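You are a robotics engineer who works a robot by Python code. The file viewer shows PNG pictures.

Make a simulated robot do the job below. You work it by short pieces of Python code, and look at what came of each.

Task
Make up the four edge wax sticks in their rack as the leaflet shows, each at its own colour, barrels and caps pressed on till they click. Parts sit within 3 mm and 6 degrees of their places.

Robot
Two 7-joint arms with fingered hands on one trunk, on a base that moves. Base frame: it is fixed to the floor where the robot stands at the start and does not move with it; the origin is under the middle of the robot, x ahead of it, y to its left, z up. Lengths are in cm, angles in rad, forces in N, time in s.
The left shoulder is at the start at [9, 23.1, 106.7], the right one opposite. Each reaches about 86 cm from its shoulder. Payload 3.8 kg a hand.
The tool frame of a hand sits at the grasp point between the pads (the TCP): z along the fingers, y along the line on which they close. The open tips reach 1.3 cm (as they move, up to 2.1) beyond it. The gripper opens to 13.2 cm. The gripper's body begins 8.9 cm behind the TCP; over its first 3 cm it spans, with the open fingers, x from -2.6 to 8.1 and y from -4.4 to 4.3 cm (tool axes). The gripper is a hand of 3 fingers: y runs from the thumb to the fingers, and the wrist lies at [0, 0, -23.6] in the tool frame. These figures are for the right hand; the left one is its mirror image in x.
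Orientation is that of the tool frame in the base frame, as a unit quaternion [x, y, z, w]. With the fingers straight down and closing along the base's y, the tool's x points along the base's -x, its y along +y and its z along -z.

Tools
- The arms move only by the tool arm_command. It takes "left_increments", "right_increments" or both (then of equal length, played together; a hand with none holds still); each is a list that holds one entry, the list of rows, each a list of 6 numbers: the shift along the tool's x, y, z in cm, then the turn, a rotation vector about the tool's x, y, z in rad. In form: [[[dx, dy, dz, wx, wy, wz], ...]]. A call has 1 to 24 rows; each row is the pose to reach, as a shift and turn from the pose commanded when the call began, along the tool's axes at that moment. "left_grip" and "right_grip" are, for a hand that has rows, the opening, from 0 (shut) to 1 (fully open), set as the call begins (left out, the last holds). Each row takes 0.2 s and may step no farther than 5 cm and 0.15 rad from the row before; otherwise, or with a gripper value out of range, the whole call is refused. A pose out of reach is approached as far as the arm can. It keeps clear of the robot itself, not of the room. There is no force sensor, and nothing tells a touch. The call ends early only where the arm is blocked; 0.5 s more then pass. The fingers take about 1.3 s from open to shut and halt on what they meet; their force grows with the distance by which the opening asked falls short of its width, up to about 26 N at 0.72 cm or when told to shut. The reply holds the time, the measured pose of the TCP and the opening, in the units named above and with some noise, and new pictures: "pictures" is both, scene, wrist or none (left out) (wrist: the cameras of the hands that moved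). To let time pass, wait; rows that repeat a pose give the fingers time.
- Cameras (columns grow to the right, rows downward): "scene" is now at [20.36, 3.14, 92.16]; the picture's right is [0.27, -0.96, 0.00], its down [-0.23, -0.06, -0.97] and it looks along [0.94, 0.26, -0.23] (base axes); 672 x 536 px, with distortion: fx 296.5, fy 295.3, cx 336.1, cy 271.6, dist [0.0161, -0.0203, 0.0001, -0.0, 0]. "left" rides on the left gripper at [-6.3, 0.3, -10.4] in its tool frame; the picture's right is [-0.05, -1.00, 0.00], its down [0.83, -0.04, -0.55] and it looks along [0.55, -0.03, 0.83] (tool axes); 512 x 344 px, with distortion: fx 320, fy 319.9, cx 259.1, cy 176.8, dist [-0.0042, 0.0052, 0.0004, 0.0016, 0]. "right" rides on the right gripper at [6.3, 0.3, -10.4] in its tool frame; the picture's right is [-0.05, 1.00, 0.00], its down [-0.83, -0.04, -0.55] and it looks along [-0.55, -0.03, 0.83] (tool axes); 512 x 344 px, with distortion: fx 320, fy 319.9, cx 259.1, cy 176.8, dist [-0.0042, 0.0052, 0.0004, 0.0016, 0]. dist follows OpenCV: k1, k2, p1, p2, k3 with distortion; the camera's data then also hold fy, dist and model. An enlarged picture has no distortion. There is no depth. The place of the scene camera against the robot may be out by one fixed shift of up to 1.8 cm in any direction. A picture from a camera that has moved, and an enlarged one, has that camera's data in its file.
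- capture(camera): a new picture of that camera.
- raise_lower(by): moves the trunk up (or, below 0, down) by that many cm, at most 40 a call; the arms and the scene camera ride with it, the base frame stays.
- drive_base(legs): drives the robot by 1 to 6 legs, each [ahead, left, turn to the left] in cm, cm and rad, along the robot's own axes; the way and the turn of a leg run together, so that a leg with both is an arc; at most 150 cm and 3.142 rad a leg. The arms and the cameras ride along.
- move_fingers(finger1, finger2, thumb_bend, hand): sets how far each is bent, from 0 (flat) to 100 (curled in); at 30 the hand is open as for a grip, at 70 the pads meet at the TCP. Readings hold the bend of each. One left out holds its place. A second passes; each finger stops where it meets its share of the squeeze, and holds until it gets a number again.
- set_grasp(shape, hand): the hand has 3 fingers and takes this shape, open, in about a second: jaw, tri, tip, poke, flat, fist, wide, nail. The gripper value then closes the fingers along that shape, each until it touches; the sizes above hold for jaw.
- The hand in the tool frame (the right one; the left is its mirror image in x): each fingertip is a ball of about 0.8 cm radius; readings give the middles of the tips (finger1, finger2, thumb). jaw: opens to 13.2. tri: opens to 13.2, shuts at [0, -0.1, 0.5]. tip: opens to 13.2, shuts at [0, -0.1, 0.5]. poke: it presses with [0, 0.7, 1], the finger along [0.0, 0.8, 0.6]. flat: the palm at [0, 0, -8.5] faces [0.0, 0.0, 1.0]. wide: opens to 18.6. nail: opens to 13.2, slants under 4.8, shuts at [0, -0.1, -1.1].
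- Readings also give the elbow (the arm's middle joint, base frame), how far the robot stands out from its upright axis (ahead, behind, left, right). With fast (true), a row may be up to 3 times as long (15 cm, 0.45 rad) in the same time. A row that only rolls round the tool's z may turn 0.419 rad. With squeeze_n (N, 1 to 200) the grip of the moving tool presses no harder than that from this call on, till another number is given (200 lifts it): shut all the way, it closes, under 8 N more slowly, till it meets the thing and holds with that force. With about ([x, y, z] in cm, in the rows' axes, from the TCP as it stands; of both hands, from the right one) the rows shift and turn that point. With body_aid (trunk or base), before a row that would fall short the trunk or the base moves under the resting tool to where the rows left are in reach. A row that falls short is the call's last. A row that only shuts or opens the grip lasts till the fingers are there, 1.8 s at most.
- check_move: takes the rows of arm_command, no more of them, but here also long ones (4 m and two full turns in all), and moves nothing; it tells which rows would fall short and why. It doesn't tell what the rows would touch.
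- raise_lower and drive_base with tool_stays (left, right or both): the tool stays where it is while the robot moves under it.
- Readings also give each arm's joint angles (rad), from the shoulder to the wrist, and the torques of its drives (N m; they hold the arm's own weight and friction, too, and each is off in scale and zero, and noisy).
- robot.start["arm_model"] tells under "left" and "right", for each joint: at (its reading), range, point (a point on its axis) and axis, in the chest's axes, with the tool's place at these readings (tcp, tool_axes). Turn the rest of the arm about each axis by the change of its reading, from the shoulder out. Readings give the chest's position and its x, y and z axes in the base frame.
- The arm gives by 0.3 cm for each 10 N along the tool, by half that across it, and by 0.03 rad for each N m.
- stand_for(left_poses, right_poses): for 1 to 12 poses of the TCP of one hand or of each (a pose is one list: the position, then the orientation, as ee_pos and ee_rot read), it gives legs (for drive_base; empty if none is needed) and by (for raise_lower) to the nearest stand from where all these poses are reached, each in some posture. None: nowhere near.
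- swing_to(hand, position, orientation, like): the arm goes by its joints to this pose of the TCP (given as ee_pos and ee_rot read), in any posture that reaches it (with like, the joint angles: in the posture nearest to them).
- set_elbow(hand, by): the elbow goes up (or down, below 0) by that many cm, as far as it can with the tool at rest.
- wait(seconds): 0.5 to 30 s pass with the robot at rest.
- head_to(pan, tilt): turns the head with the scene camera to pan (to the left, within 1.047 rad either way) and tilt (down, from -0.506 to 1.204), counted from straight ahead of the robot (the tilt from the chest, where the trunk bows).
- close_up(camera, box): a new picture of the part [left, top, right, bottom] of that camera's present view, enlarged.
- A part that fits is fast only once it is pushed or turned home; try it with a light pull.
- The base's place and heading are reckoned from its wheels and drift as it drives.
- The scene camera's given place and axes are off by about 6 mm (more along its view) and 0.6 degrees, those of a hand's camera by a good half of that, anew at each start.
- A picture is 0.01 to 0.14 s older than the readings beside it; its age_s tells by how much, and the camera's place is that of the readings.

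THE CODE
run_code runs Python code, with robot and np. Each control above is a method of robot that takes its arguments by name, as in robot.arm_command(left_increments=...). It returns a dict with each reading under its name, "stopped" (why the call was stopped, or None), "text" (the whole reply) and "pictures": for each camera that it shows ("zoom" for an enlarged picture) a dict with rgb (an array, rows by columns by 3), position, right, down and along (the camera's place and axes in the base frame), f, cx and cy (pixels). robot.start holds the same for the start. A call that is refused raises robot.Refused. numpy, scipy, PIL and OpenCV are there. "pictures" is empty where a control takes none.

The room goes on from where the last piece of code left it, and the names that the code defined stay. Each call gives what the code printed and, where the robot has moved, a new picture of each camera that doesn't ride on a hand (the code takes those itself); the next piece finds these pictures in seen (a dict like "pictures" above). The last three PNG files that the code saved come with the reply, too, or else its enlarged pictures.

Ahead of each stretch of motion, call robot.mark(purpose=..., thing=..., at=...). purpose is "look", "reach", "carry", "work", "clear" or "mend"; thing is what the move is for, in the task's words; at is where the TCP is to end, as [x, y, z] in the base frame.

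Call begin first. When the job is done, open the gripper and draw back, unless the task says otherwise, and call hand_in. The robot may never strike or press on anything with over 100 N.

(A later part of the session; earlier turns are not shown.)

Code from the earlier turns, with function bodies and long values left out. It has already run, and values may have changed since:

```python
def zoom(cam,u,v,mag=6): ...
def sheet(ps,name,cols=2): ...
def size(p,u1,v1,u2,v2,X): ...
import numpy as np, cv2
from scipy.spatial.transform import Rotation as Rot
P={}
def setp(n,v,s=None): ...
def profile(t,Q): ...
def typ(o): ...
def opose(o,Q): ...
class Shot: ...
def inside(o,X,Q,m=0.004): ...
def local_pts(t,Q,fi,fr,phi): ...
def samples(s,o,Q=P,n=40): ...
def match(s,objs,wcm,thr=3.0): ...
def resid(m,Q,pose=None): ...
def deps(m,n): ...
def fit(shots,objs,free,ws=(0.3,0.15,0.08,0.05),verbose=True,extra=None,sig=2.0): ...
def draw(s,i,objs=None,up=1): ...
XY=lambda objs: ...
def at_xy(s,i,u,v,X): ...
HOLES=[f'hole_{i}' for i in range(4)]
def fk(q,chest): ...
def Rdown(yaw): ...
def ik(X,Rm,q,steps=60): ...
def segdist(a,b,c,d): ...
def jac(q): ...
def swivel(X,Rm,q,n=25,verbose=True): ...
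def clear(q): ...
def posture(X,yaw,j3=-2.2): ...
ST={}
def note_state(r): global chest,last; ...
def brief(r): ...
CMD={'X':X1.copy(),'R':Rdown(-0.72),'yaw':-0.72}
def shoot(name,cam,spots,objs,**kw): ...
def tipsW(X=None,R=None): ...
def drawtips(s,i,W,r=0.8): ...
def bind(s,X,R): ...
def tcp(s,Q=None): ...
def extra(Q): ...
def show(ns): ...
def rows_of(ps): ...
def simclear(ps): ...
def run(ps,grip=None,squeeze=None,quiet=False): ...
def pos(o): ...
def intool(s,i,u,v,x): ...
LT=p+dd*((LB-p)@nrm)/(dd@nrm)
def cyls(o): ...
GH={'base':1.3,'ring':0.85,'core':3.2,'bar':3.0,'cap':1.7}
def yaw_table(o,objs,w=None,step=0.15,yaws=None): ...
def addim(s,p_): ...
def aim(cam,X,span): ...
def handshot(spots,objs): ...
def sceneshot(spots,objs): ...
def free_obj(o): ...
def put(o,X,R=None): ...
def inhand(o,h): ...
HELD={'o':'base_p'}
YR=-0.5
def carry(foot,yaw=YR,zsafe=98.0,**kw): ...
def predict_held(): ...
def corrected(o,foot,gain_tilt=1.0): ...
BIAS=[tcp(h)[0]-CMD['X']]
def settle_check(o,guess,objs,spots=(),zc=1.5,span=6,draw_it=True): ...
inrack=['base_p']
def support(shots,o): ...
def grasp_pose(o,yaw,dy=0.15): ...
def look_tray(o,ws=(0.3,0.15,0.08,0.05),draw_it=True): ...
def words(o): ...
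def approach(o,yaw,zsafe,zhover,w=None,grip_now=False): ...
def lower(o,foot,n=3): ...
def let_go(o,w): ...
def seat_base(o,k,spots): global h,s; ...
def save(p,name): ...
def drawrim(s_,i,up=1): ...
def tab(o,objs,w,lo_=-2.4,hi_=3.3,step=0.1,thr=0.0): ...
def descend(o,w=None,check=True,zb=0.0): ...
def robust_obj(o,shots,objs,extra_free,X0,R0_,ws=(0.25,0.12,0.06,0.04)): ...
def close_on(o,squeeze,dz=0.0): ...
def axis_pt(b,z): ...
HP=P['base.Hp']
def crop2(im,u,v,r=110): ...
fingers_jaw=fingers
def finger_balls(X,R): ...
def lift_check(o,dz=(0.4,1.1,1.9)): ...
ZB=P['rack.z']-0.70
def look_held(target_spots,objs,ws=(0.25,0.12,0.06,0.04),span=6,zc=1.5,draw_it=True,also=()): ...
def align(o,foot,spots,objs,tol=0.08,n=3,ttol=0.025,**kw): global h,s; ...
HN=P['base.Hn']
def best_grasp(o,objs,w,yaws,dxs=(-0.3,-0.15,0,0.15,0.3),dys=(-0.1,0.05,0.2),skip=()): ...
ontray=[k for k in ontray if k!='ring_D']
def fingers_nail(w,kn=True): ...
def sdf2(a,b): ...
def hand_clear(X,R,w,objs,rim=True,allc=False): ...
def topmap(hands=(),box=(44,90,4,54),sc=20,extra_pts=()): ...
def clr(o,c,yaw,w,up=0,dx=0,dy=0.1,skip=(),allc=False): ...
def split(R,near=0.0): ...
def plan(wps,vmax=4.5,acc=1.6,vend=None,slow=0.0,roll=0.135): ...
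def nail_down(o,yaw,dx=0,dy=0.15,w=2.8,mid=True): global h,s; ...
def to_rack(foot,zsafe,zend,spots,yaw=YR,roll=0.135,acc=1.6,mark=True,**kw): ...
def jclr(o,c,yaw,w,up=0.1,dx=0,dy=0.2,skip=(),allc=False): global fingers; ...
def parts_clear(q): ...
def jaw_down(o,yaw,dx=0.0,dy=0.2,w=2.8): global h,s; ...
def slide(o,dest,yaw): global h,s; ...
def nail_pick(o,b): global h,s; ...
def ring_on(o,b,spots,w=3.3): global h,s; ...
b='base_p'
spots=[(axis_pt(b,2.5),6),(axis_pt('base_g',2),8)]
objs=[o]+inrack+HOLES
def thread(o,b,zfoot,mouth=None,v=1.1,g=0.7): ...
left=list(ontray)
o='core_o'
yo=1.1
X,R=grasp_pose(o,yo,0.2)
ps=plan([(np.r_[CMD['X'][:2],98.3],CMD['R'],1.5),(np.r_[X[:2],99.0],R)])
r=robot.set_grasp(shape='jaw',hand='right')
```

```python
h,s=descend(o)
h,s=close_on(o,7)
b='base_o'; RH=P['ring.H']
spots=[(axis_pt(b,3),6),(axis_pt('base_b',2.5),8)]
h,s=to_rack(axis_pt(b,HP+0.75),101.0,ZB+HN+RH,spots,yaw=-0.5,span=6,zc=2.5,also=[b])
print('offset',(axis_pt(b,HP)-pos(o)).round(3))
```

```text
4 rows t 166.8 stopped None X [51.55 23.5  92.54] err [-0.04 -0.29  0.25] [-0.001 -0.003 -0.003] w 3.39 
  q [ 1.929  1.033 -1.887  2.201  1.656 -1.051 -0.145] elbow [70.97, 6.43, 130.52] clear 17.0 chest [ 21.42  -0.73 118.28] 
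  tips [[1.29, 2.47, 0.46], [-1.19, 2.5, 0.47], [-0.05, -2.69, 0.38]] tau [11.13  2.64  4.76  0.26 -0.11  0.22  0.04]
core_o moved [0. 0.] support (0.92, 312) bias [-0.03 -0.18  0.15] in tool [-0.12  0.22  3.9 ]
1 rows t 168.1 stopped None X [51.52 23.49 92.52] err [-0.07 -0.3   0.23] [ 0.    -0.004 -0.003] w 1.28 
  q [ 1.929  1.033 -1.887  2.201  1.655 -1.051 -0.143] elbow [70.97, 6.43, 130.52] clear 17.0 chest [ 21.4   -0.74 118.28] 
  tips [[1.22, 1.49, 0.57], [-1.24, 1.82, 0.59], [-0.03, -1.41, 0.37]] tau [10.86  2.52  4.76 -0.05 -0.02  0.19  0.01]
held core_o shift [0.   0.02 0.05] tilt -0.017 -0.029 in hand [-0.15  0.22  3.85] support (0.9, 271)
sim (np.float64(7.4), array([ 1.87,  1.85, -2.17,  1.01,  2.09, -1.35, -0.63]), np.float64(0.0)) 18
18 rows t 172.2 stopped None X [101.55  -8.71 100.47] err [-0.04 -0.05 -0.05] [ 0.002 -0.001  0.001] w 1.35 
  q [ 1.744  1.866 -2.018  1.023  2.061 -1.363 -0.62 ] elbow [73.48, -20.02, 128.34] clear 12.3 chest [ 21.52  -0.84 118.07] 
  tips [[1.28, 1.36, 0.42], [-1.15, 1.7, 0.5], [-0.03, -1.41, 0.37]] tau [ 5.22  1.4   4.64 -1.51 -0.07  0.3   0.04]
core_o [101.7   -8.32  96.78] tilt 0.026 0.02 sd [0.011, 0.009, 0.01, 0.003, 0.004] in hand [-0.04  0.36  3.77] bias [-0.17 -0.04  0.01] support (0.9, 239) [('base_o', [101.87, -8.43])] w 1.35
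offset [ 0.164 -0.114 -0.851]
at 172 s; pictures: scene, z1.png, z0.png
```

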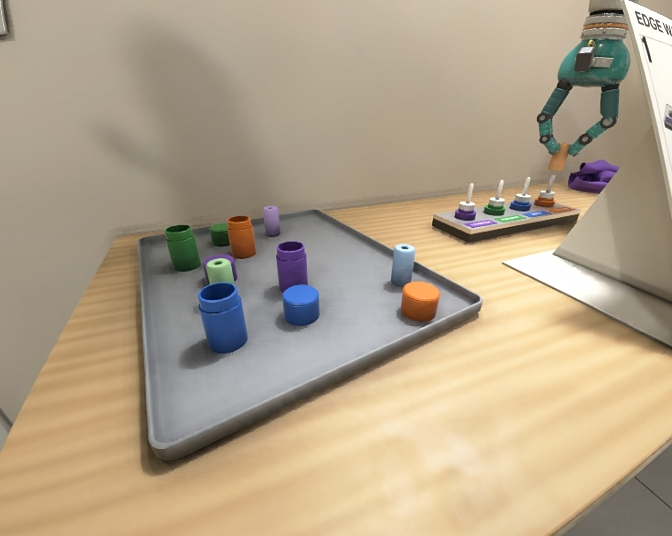

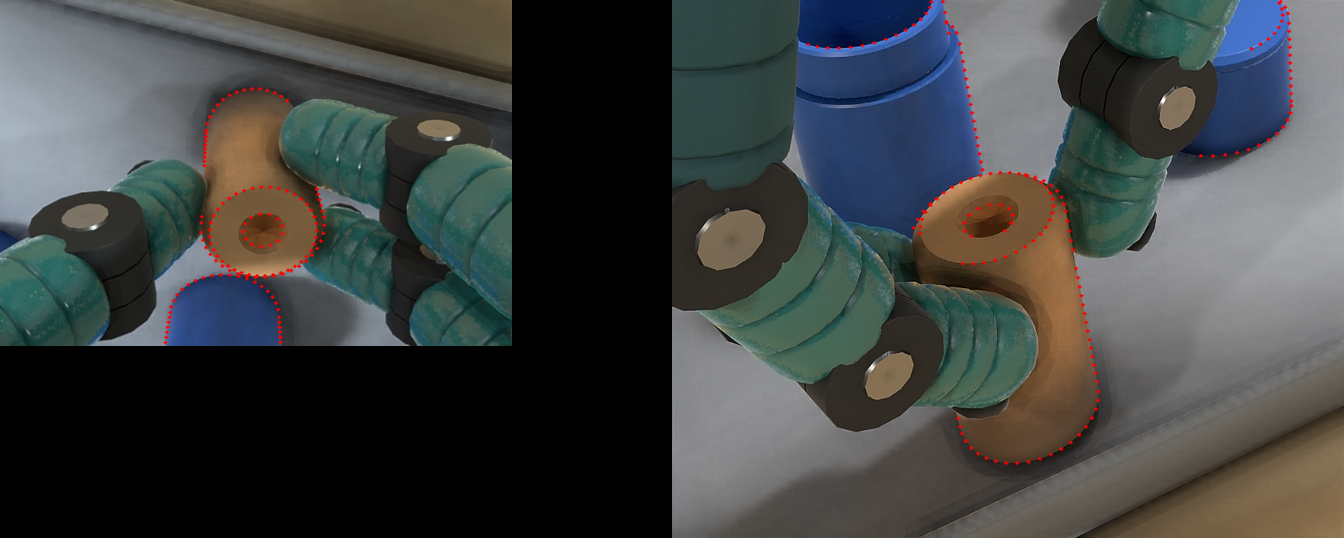

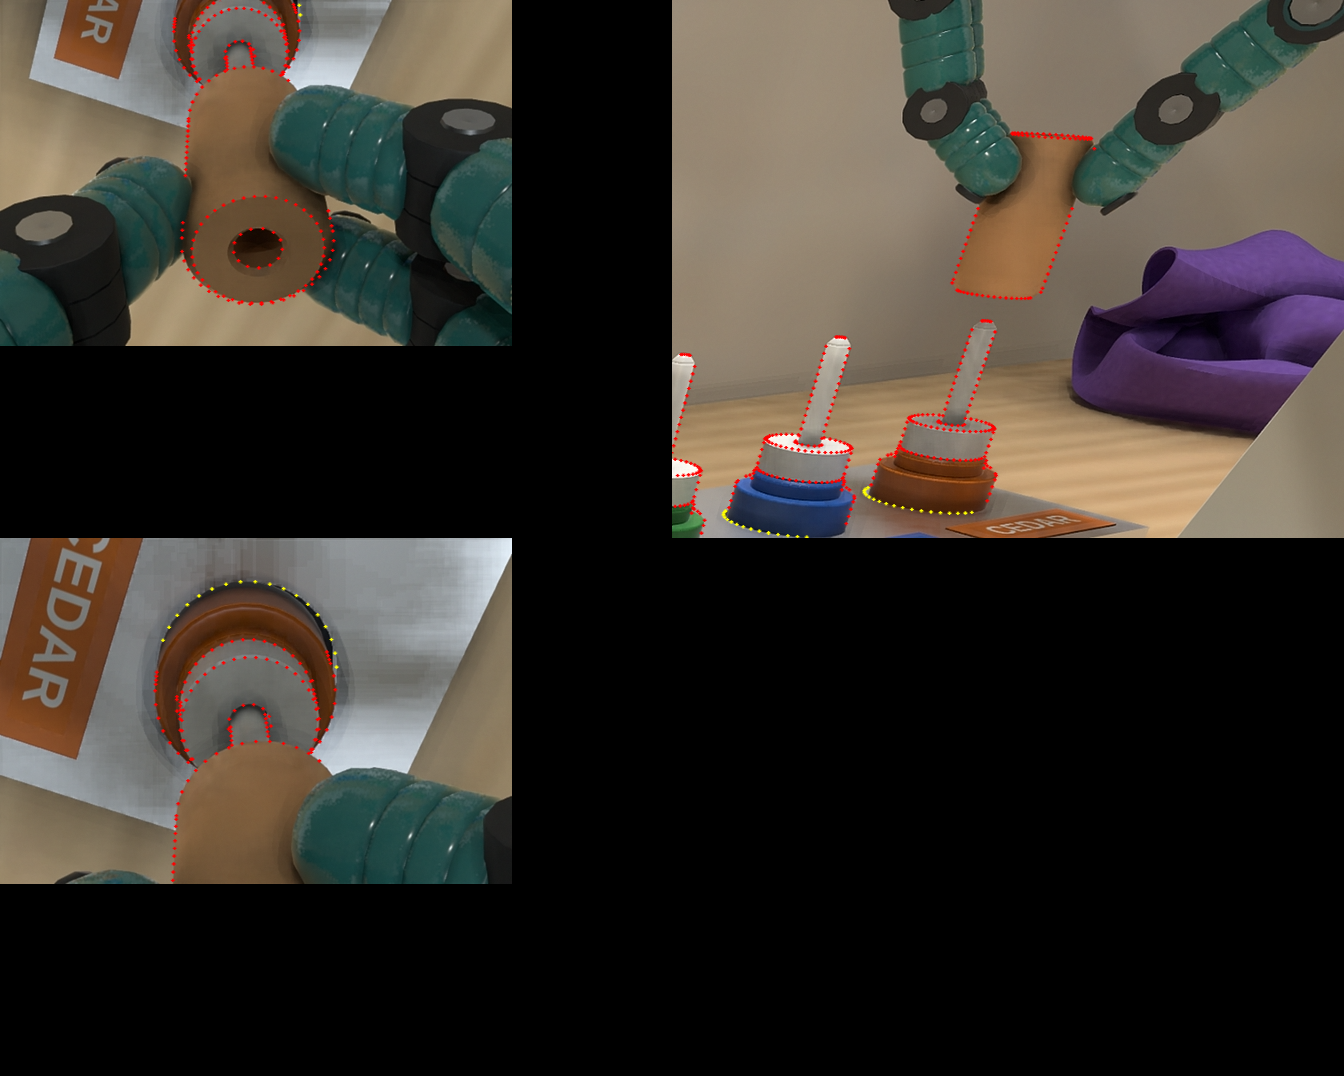

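```python
objs=[o]+inrack+HOLES; kw=dict(span=6,zc=2.5,also=[b])
assert align(o,lambda:axis_pt(b,HP+0.35),spots,objs,tol=0.1,ttol=0.02,**kw)
thread(o,b,ZB+HN+RH+0.35)
h,s=look_held(spots,objs,**kw); off=axis_pt(b,HN+RH)-pos(o); print(off.round(2),parts_clear(ST['q']))
```

```text
core_o [101.91  -8.31  96.3 ] tilt 0.001 0.005 sd [0.012, 0.01, 0.011, 0.003, 0.004] in hand [-0.05  0.35  3.78] bias [-0.12  0.08  0.04] support (0.94, 224) [('base_o', [101.86, -8.43])] w 1.35
  offset [-0.051 -0.118 -0.016]
core_o [101.87  -8.37  96.26] tilt 0.002 0.008 sd [0.012, 0.01, 0.01, 0.003, 0.004] in hand [-0.06  0.35  3.81] bias [-0.12  0.11  0.04] support (0.97, 221) [('base_o', [101.86, -8.43])] w 1.35
  offset [-0.012 -0.063  0.024]
core_o [101.88  -8.51  93.14] tilt -0.007 0.005 sd [0.011, 0.01, 0.011, 0.003, 0.003] in hand [-0.07  0.32  3.8 ] bias [-0.1   0.06  0.  ] support (0.94, 272) [('base_o', [101.86, -8.43])] w 1.36
[-0.02  0.08 -0.32] [np.float64(10.3), np.float64(21.2), np.float64(18.4)]
at 175 s; pictures: scene, z0.png
```

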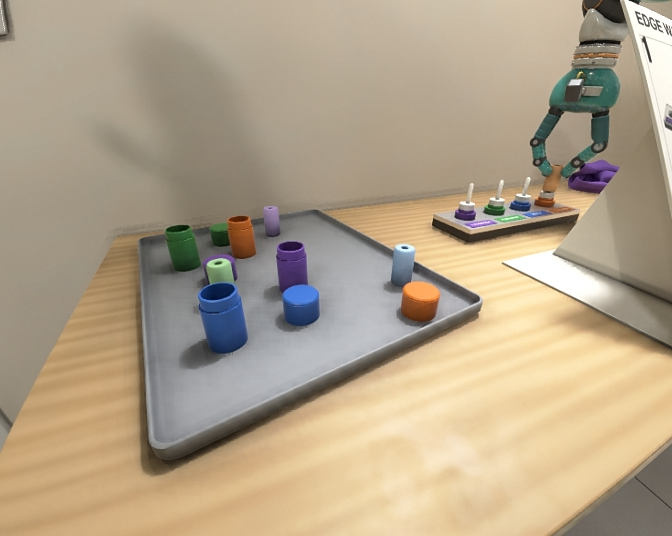

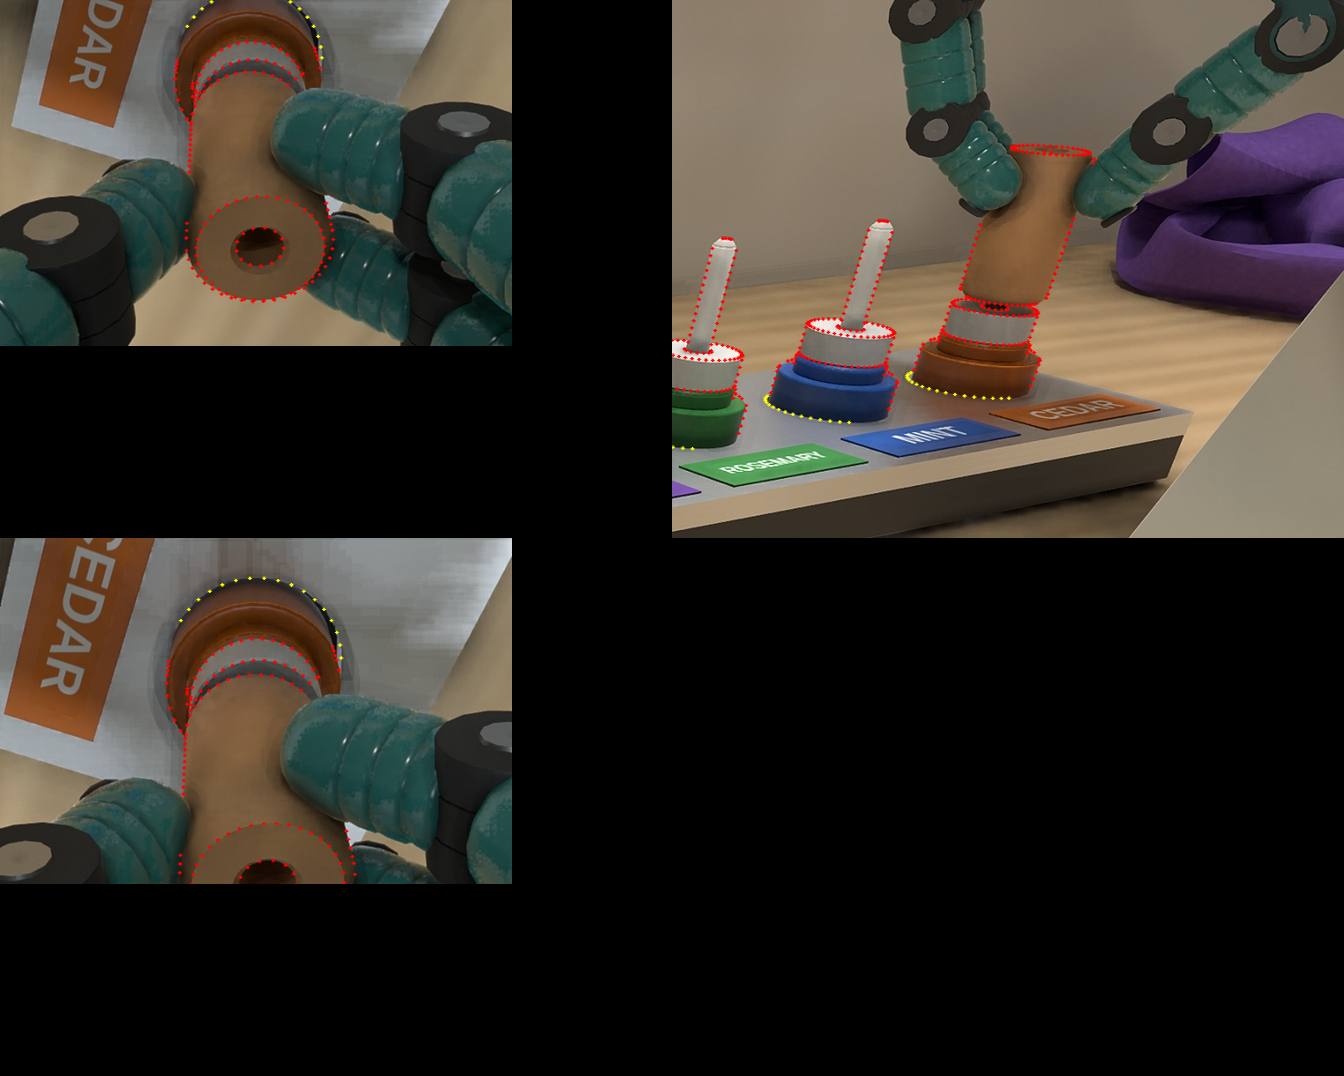

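```python
def via(A,Ra,B,Rb,margin=12.5):
    "a rounded way point if the straight way passes close to the leaflet's corner"
    a,b,c=A[:2],B[:2],LT[:2]; d=b-a; t=np.clip((c-a)@d/(d@d),0,1); p=a+t*d
    if np.linalg.norm(p-c)>=margin-1 or t in (0,1): return []
    n=(p-c)/np.linalg.norm(p-c); ya,yb=split(Ra)[0],split(Rb)[0]
    return [(np.r_[c+n*(margin+0.7),A[2]+(B[2]-A[2])*t],Rdown(ya+(yb-ya)*t),12.0)]
def approach(o,yaw,zsafe,zhover,w=None):
    X,R=grasp_pose(o,yaw,0.2); robot.mark(purpose='reach',thing=words(o),at=[float(v) for v in X])
    A=np.r_[CMD['X'][:2],zsafe+0.7]; B=np.r_[X[:2],max(zsafe-1.5,zhover+1.5)]
    ps=plan([(A,CMD['R'],1.5)]+via(A,CMD['R'],B,R)+[(B,R,2.5),(np.r_[X[:2],zhover],R)],roll=0.14)
    c=simclear(ps[::2]+ps[-1:]); room=min(hand_clear(x,r_,ST['w'],ontray+[k for k in inrack if np.linalg.norm(pos(k)[:2]-CMD['X'][:2])>2],rim=False) for x,r_ in ps)
    print('sim',c,len(ps),room); assert c[0]>7 and c[2]<1e-3 and room[0]>0.5,c
    run(ps,grip=None if w is None else w/13.2); ST['yaw']=yaw
    return look_tray(o)
def to_rack(foot,zsafe,zend,spots,yaw=YR,roll=0.14,acc=1.6,mark=True,**kw):
    o=HELD['o']; R=Rdown(yaw)
    n=(R@HELD['R'])[:,2]; R=Rot.from_rotvec(np.cross(n,[0,0,1.])).as_matrix()@R
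    X=np.array(foot)-R@HELD['t']; A=np.r_[CMD['X'][:2],zsafe+0.3]; B=np.r_[X[:2],max(zsafe,X[2]+1.0)]
    ps=plan([(A,CMD['R'],1.8)]+via(A,CMD['R'],B,R)+[(B,R,1.5),(X,R)],vend=0.9,slow=0.2,roll=roll,acc=acc)
    c=simclear(ps[::2]+ps[-1:]); print('sim',c,len(ps)); assert c[0]>7 and c[2]<1e-3 and len(ps)<=24,c
    if mark: robot.mark(purpose='carry',thing=words(o),at=[float(X[0]),float(X[1]),float(zend+HELD['t'][2])])
    run(ps); BIAS[0]=ST['X']-CMD['X']
    return look_held(spots,[o]+inrack+HOLES,**kw)
def core_off(o,b,spots,w=3.4):
    global h,s
    let_go(o,w)
    h,s=settle_check(o,axis_pt(b,HN+RH),[o]+inrack+HOLES,spots,zc=2.5); inrack.append(o); sheet([draw(h,0),draw(s,0)],'z2.png')
    assert abs(pos(o)[2]-ZB-HN-RH)<0.12
def core_cycle(o,yaw,w_after=3.4):
    global h,s,spots,b
    h,s=approach(o,yaw,99.6,95.5)
    h,s=descend(o); h,s=close_on(o,7)
    b='base_'+o[-1]; nb=sorted([k for k in inrack if typ(k)=='base' and k!=b],key=lambda k:np.linalg.norm(pos(k)-pos(b)))[:2]
    spots=[(axis_pt(b,3),6)]+[(axis_pt(k,2.5),8) for k in nb]; kw=dict(span=6,zc=2.5,also=[b]); objs=[o]+inrack+HOLES
    h,s=to_rack(axis_pt(b,HP+0.75),101.2,ZB+HN+RH,spots,**kw); print('offset',(axis_pt(b,HP)-pos(o)).round(3))
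    assert align(o,lambda:axis_pt(b,HP+0.35),spots,objs,tol=0.13,ttol=0.02,**kw)
    thread(o,b,ZB+HN+RH+0.3)
    h,s=look_held(spots,objs,**kw); off=axis_pt(b,HN+RH)-pos(o); print(off.round(2),parts_clear(ST['q']))
    assert np.linalg.norm(off[:2])<0.2 and off[2]>-0.8 and HELD['sup'][0]>0.7
    core_off(o,b,spots,w_after)
core_off(o,b,spots)
core_cycle('core_b',-0.35)
```

```text
fit: n 1318 median |r| px 0.37 inliers 0.91
core_o [101.79  -8.42  92.86] vs guess [-0.06  0.01  0.05] tilt 0.009 0.016
sim (np.float64(10.2), array([ 1.87,  1.63, -1.9 ,  2.17,  1.71, -1.19,  0.67]), np.float64(0.0)) 13 (1.7088632989536727, 'core_b')
13 rows t 179.4 stopped None X [68.85 15.05 95.55] err [-0.01  0.07  0.05] [0.002 0.002 0.   ] w 3.39 
  q [ 1.859  1.625 -1.894  2.168  1.717 -1.189  0.667] elbow [74.98, -12.41, 129.97] clear 10.1 chest [ 21.47  -0.86 118.22] 
  tips [[1.23, 2.51, 0.49], [-1.18, 2.51, 0.46], [0.04, -2.55, 0.42]] tau [ 8.05  1.47  5.37 -0.57  0.12  0.15 -0.05]
core_b moved [-0.  0.] support (0.96, 338) bias [-0.07  0.05 -0.02] in tool [-0.08  0.18  6.93]
4 rows t 180.5 stopped None X [68.84 15.03 92.49] err [-0.06  0.08  0.16] [0.002 0.002 0.   ] w 3.39 
  q [ 1.787  1.592 -1.913  2.161  1.651 -1.115  0.691] elbow [75.03, -11.14, 128.65] clear 8.2 chest [ 21.48  -0.85 118.22] 
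  tips [[1.23, 2.51, 0.49], [-1.18, 2.51, 0.46], [0.04, -2.55, 0.42]] tau [ 7.5   1.75  4.88  0.36 -0.1   0.28  0.02]
core_b moved [ 0. -0.] support (0.94, 326) bias [-0.07  0.    0.07] in tool [-0.01  0.24  3.85]
1 rows t 181.7 stopped None X [68.84 15.02 92.49] err [-0.06  0.07  0.16] [0.002 0.002 0.   ] w 1.45 
  q [ 1.787  1.592 -1.913  2.162  1.651 -1.115  0.691] elbow [75.03, -11.14, 128.65] clear 8.2 chest [ 21.48  -0.85 118.22] 
  tips [[1.1, 1.6, 0.49], [-1.19, 1.76, 0.48], [0.08, -1.52, 0.38]] tau [ 7.67  1.56  5.11  0.   -0.04  0.22  0.01]
held core_b shift [0.04 0.02 0.08] tilt -0.023 -0.007 in hand [-0.06  0.29  3.78] support (0.93, 256)
sim (np.float64(8.8), array([ 1.78,  1.89, -1.96,  1.24,  1.98, -1.37, -0.4 ]), np.float64(0.0)) 13
13 rows t 184.7 stopped None X [ 97.69  -3.52 100.59] err [0.06 0.18 0.14] [ 0.002 -0.001  0.001] w 1.49 
  q [ 1.621  1.883 -1.796  1.239  1.981 -1.381 -0.398] elbow [72.93, -20.56, 128.63] clear 12.2 chest [ 21.49  -0.85 118.22] 
  tips [[1.14, 1.47, 0.54], [-1.26, 1.6, 0.54], [0.08, -1.52, 0.38]] tau [ 5.42  2.75  5.28 -1.08 -0.05  0.25  0.04]
core_b [97.76 -3.25 96.88] tilt -0.004 0.002 sd [0.011, 0.008, 0.008, 0.002, 0.003] in hand [-0.06  0.3   3.69] bias [-0.06  0.12  0.12] support (0.93, 367) [('base_b', [97.79, -3.38])] w 1.49
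offset [ 0.031 -0.127 -0.954]
core_b [97.72 -3.37 96.26] tilt -0.002 0.002 sd [0.01, 0.007, 0.009, 0.002, 0.003] in hand [-0.06  0.3   3.7 ] bias [-0.14  0.13  0.11] support (0.95, 369) [('base_b', [97.79, -3.38])] w 1.49
  offset [ 0.066 -0.011  0.015]
core_b [97.82 -3.42 92.99] tilt -0.003 0.005 sd [0.01, 0.008, 0.008, 0.002, 0.003] in hand [-0.06  0.3   3.71] bias [-0.07  0.08 -0.01] support (0.9, 460) [('base_b', [97.78, -3.4])] w 1.49
[-0.05  0.03 -0.17] [np.float64(10.0), np.float64(21.5), np.float64(18.8)]
fit: n 1637 median |r| px 0.33 inliers 0.9
core_b [97.77 -3.48 92.86] vs guess [-0.01 -0.08  0.04] tilt 0.001 0.006
at 188 s; pictures: scene, z1.png, z0.png, z2.png
```

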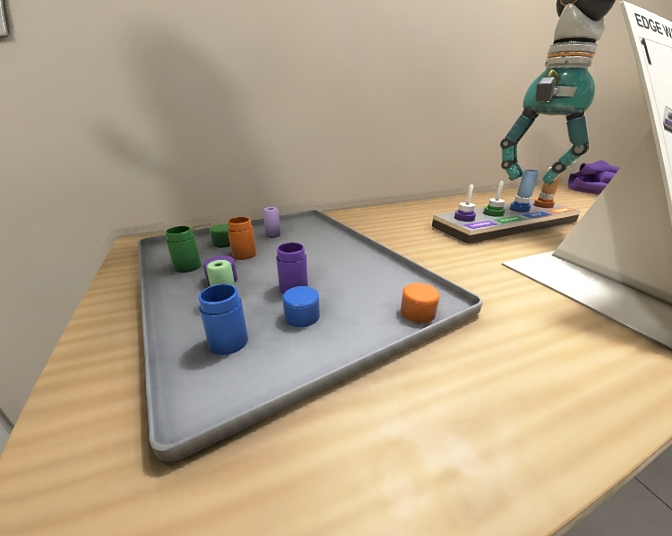

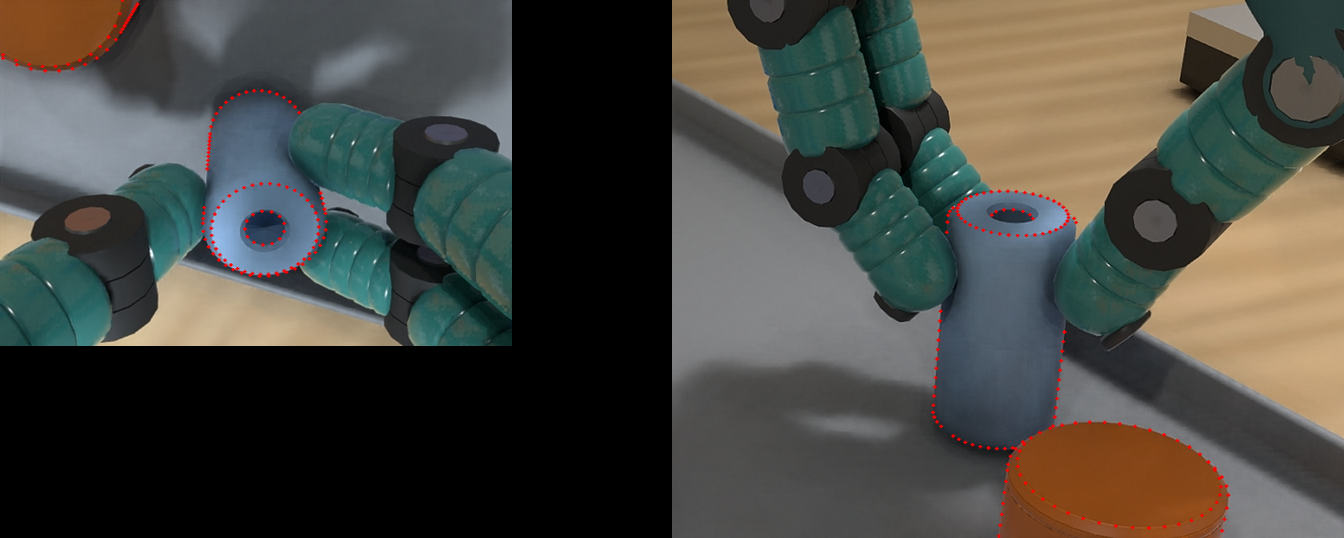

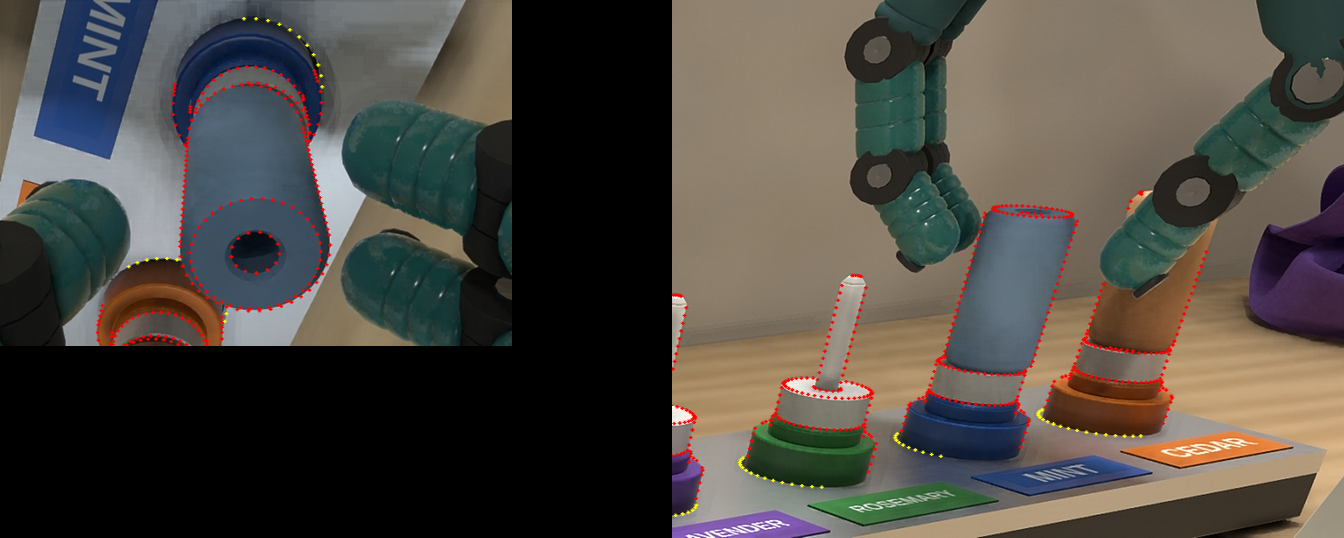

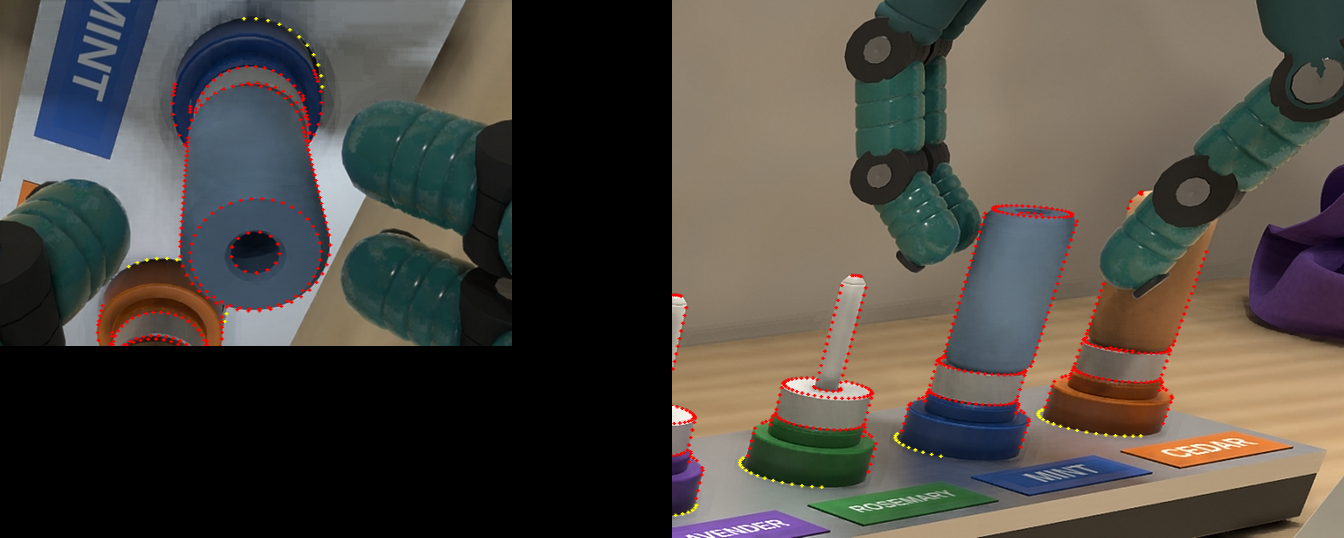

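```python
core_cycle('core_g',0.55)
```

```text
sim (np.float64(10.6), array([ 1.76,  1.05, -1.63,  1.77,  1.76, -1.29, -0.03]), np.float64(0.0)) 16 (1.7263714004176018, 'core_g')
16 rows t 192.0 stopped None X [60.43 32.32 95.77] err [-0.06  0.15  0.27] [ 0.001  0.002 -0.003] w 3.44 
  q [ 1.768  1.052 -1.632  1.768  1.772 -1.288 -0.024] elbow [71.99, 5.76, 127.06] clear 13.3 chest [ 21.51  -0.82 118.18] 
  tips [[1.23, 2.5, 0.48], [-1.23, 2.52, 0.51], [0.06, -2.59, 0.41]] tau [12.41  3.16  5.96 -0.66 -0.12  0.27 -0.02]
core_g moved [-0.   -0.01] support (0.93, 295) bias [-0.08  0.04  0.26] in tool [-0.04  0.12  7.21]
4 rows t 193.2 stopped None X [60.54 32.08 92.28] err [-0.   -0.05  0.09] [ 0.001  0.002 -0.003] w 3.44 
  q [ 1.709  1.033 -1.651  1.768  1.714 -1.236 -0.01 ] elbow [72.61, 6.47, 125.22] clear 11.9 chest [ 21.51  -0.81 118.23] 
  tips [[1.23, 2.5, 0.48], [-1.23, 2.52, 0.51], [0.06, -2.59, 0.41]] tau [12.94  4.    5.9  -0.37 -0.01  0.21 -0.01]
core_g moved [-0.  0.] support (0.93, 308) bias [-0.05 -0.12  0.16] in tool [-0.08  0.33  3.81]
1 rows t 194.6 stopped None X [60.57 32.09 92.31] err [ 0.03 -0.04  0.12] [ 0.003  0.003 -0.003] w 1.57 
  q [ 1.709  1.033 -1.649  1.768  1.714 -1.236 -0.01 ] elbow [72.61, 6.47, 125.22] clear 11.9 chest [ 21.52  -0.81 118.22] 
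  tips [[1.19, 1.41, 0.48], [-1.17, 1.73, 0.45], [0.04, -1.54, 0.36]] tau [12.88  3.58  5.94 -0.17  0.    0.21  0.  ]
held core_g shift [ 0.03 -0.05  0.06] tilt -0.022 0.008 in hand [-0.06  0.27  3.74] support (0.92, 250)
sim (np.float64(12.2), array([ 1.66,  1.89, -1.76,  1.48,  1.88, -1.36, -0.14]), np.float64(0.0)) 15
15 rows t 198.1 stopped None X [ 93.37   1.34 100.67] err [-0.17  0.04  0.25] [ 0.002 -0.004 -0.001] w 1.54 
  q [ 1.576  1.894 -1.665  1.482  1.876 -1.367 -0.138] elbow [72.81, -20.82, 128.51] clear 12.2 chest [ 21.48  -0.86 118.25] 
  tips [[1.19, 1.41, 0.48], [-1.17, 1.73, 0.45], [0.04, -1.54, 0.36]] tau [ 5.42  3.24  5.76 -0.89 -0.13  0.32  0.01]
core_g [93.77  1.61 96.78] tilt -0.012 -0.011 sd [0.012, 0.008, 0.009, 0.002, 0.003] in hand [-0.15  0.25  3.75] bias [-0.14  0.13  0.11] support (0.94, 347) [('base_g', [93.81, 1.57])] w 1.54
offset [ 0.043 -0.042 -0.851]
core_g [93.85  1.51 92.98] tilt -0.01 -0.009 sd [0.012, 0.008, 0.008, 0.003, 0.003] in hand [-0.13  0.25  3.74] bias [-0.07  0.04 -0.05] support (0.9, 422) [('base_g', [93.8, 1.58])] w 1.54
[-0.04  0.07 -0.16] [np.float64(10.0), np.float64(21.6), np.float64(19.0)]
fit: n 1815 median |r| px 0.32 inliers 0.95
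core_g [93.75  1.53 92.85] vs guess [-0.05 -0.05  0.04] tilt 0.006 0.017
at 201 s; pictures: scene, z1.png, z0.png, z2.png
```

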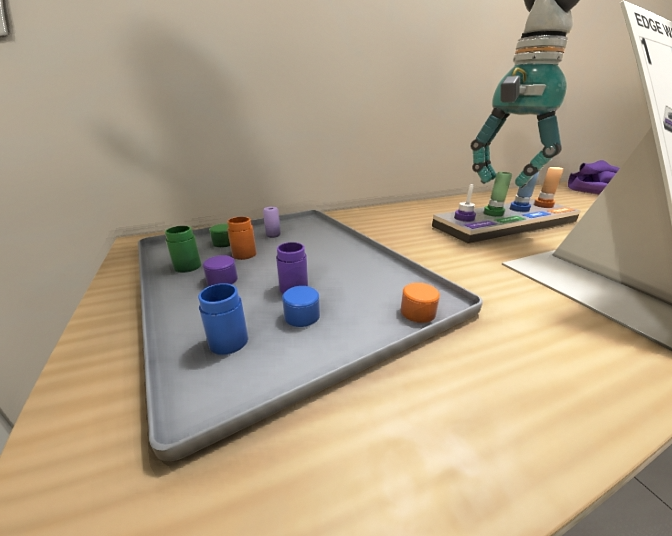

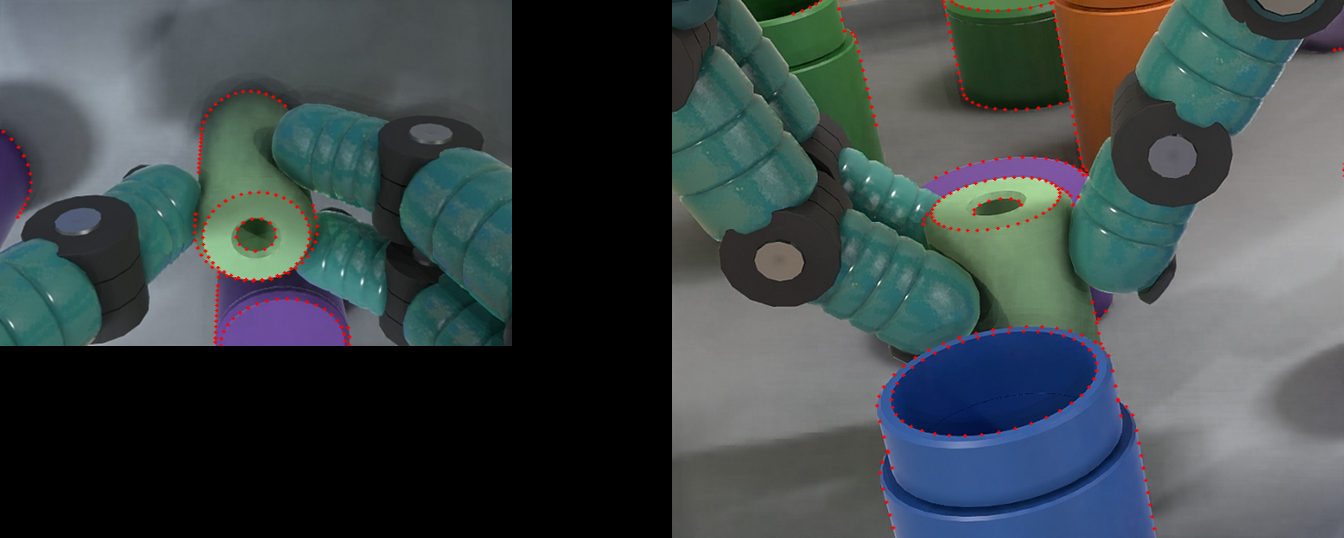

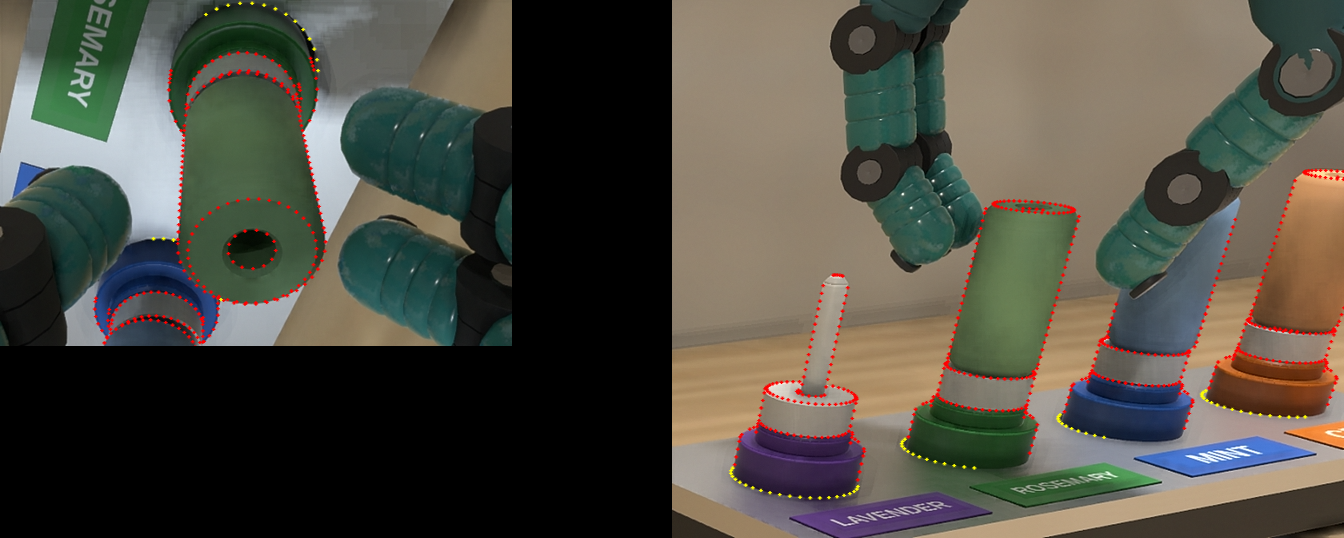

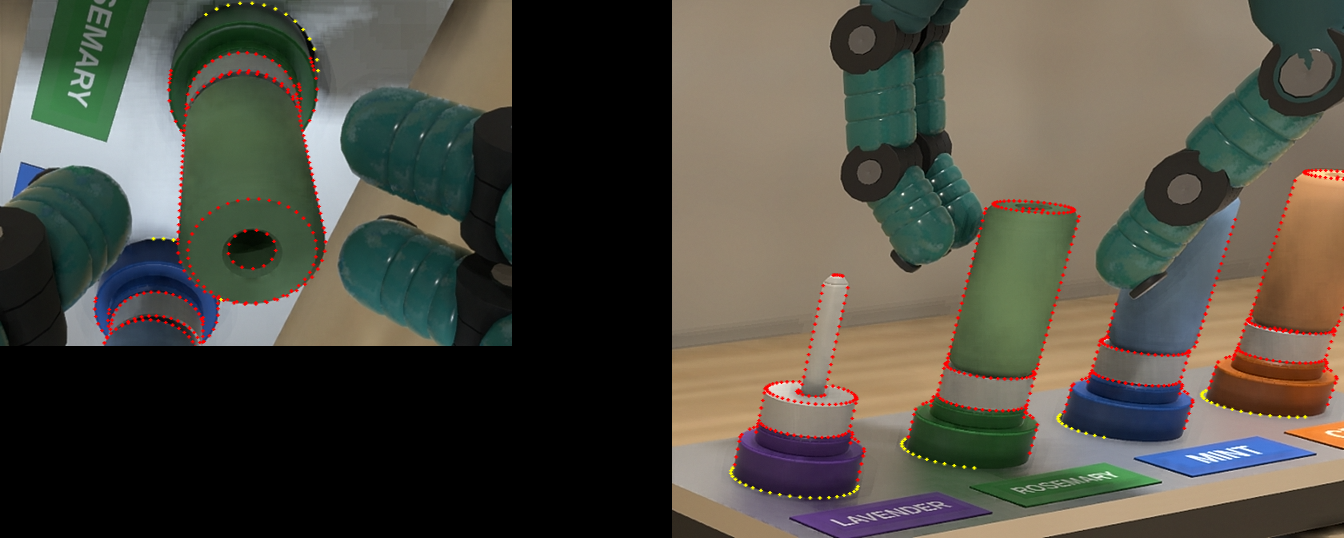

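```python
core_cycle('core_p',-0.35,w_after=4.3)
GH['bar']=2.9
for k in ('bar_o','bar_b','bar_g','bar_p'): tab(k,ontray,4.3,lo_=-1.3,hi_=1.8,thr=0.6)
```

```text
sim (np.float64(10.5), array([ 1.65,  1.  , -1.59,  1.09,  1.84, -1.39,  0.24]), np.float64(0.0)) 13 (1.7088632989536736, 'core_p')
13 rows t 204.4 stopped None X [78.68 35.91 95.55] err [0.03 0.24 0.05] [ 0.     0.    -0.002] w 3.37 
  q [ 1.634  0.993 -1.56   1.073  1.817 -1.405  0.236] elbow [72.15, 6.84, 123.35] clear 10.2 chest [ 21.46  -1.02 118.28] 
  tips [[1.2, 2.47, 0.5], [-1.16, 2.53, 0.47], [-0.01, -2.62, 0.36]] tau [14.79  4.74  5.41 -0.58  0.1   0.28  0.03]
core_p moved [0.03 0.02] support (0.81, 243) bias [-0.01  0.15  0.07] in tool [-0.09  0.09  7.02]
4 rows t 205.6 stopped None X [78.7  35.62 92.19] err [ 0.01  0.03 -0.09] [ 0.     0.    -0.002] w 3.37 
  q [ 1.59   0.977 -1.592  1.075  1.819 -1.337  0.234] elbow [72.33, 6.89, 122.05] clear 9.2 chest [ 21.43  -1.04 118.3 ] 
  tips [[1.2, 2.47, 0.5], [-1.16, 2.53, 0.47], [-0.01, -2.62, 0.36]] tau [14.77  4.88  5.06 -0.54 -0.06  0.3  -0.02]
core_p moved [0. 0.] support (0.85, 239) bias [-0.06  0.06 -0.06] in tool [-0.04  0.26  3.68]
1 rows t 206.9 stopped None X [78.72 35.62 92.18] err [ 0.03  0.03 -0.1 ] [ 0.     0.    -0.002] w 1.53 
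  q [ 1.592  0.979 -1.592  1.075  1.819 -1.337  0.234] elbow [72.33, 6.89, 122.05] clear 9.2 chest [ 21.45  -1.03 118.29] 
  tips [[1.19, 1.5, 0.57], [-1.13, 1.74, 0.51], [0.0, -1.5, 0.37]] tau [14.87  4.75  4.97 -0.63  0.    0.2   0.  ]
held core_p shift [ 0.   -0.01  0.01] tilt -0.001 0.023 in hand [0.   0.23 3.63] support (0.89, 186)
sim (np.float64(9.6), array([ 1.6 ,  1.83, -1.63,  1.6 ,  1.84, -1.38,  0.06]), np.float64(0.0)) 12
12 rows t 209.8 stopped None X [ 89.7    6.16 100.27] err [ 0.09 -0.29 -0.03] [-0.001  0.004  0.003] w 1.39 
  q [ 1.536  1.829 -1.562  1.592  1.841 -1.393  0.045] elbow [73.77, -18.5, 128.11] clear 12.2 chest [ 21.48  -0.98 118.25] 
  tips [[1.17, 1.43, 0.54], [-1.13, 1.74, 0.51], [0.0, -1.5, 0.37]] tau [ 6.11  3.53  5.87 -1.05  0.04  0.22 -0.03]
core_p [89.86  6.45 96.75] tilt -0.027 -0.01 sd [0.011, 0.008, 0.008, 0.002, 0.003] in hand [-0.1   0.28  3.59] bias [-0.05 -0.18  0.03] support (0.91, 366) [('base_p', [89.79, 6.65])] w 1.39
offset [-0.07   0.197 -0.824]
core_p [89.86  6.79 96.31] tilt -0.003 -0.004 sd [0.011, 0.007, 0.008, 0.002, 0.003] in hand [-0.1   0.28  3.58] bias [ 0.01 -0.03  0.06] support (0.89, 359) [('base_p', [89.78, 6.65])] w 1.39
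  offset [-0.073 -0.135 -0.034]
core_p [89.77  6.82 96.24] tilt -0.001 -0.005 sd [0.011, 0.008, 0.008, 0.003, 0.003] in hand [-0.09  0.28  3.57] bias [-0.02  0.09 -0.  ] support (0.9, 351) [('base_p', [89.78, 6.65])] w 1.39
  offset [ 0.008 -0.167  0.042]
core_p [89.79  6.66 96.2 ] tilt -0.003 -0.002 sd [0.011, 0.008, 0.008, 0.002, 0.003] in hand [-0.11  0.28  3.61] bias [-0.02  0.07 -0.04] support (0.93, 360) [('base_p', [89.78, 6.65])] w 1.39
  offset [-0.01  -0.006  0.081]
core_p [89.71  6.74 93.17] tilt -0.004 -0.009 sd [0.012, 0.009, 0.008, 0.002, 0.003] in hand [-0.11  0.28  3.57] bias [-0.09  0.16 -0.03] support (0.89, 431) [('base_p', [89.76, 6.67])] w 1.39
[ 0.05 -0.07 -0.35] [np.float64(10.1), np.float64(20.2), np.float64(17.8)]
fit: n 1753 median |r| px 0.36 inliers 0.93
core_p [89.65  6.68 92.86] vs guess [-0.1   0.01  0.04] tilt 0.009 0.022
bar_o -1.3:0.71capg -0.5:0.60capg 1.5:0.97barg 1.6:1.36capp 1.7:1.49capp
bar_b -1.3:2.31capb -1.2:2.58capb -1.1:2.86capb -1.0:3.15capb -0.9:3.45capb -0.8:3.75capb -0.7:3.74rimm -0.6:3.49rimm -0.5:3.26rimm -0.4:3.06rimm -0.3:2.87rimm -0.2:2.69rimm -0.1:2.51rimm 0.0:2.35rimm 0.1:2.22rimm 0.2:2.13rimm 0.3:1.92capb 0.4:1.67capb 0.5:1.41capb 0.6:1.20capb 0.7:1.07capb 0.8:1.01capb 0.9:1.04capb 1.0:1.15capb 1.1:1.33capb 1.2:1.58capb 1.3:1.85capb 1.4:2.09capb 1.5:2.20rimm 1.6:2.33rimm 1.7:2.48rimm
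bar_g -1.3:1.94capg -1.2:1.87capg -1.1:1.89capg -1.0:1.99capg -0.9:1.77capp -0.8:1.51capp -0.7:1.26capp -0.6:0.98capp -0.5:0.77capp -0.4:0.63capp -0.2:0.60capp -0.1:0.73capp 0.0:0.93capp 0.1:1.19capp 0.2:1.33rimm 0.3:1.20baro 0.4:0.91baro 0.5:0.72baro 0.6:0.66baro 0.7:0.65baro 0.8:0.61baro 0.9:0.65baro 1.0:0.66baro 1.1:0.73baro 1.2:0.93baro 1.3:1.23baro 1.4:1.32rimm 1.5:1.39rimm 1.6:1.49rimm 1.7:1.61rimm
bar_p -0.4:0.87capb -0.3:1.17capb -0.2:1.47capb -0.1:1.78capb 0.0:2.10capb 0.1:2.41capb 0.2:2.58capp 0.3:2.47capp 0.4:2.38capp 0.5:2.37capp 0.6:2.37capb 0.7:2.07capb 0.8:1.77capb 0.9:1.47capb 1.0:1.18capb 1.1:0.90capb 1.2:0.64capb
at 215 s; pictures: scene, z1.png, z0.png, z2.png
```

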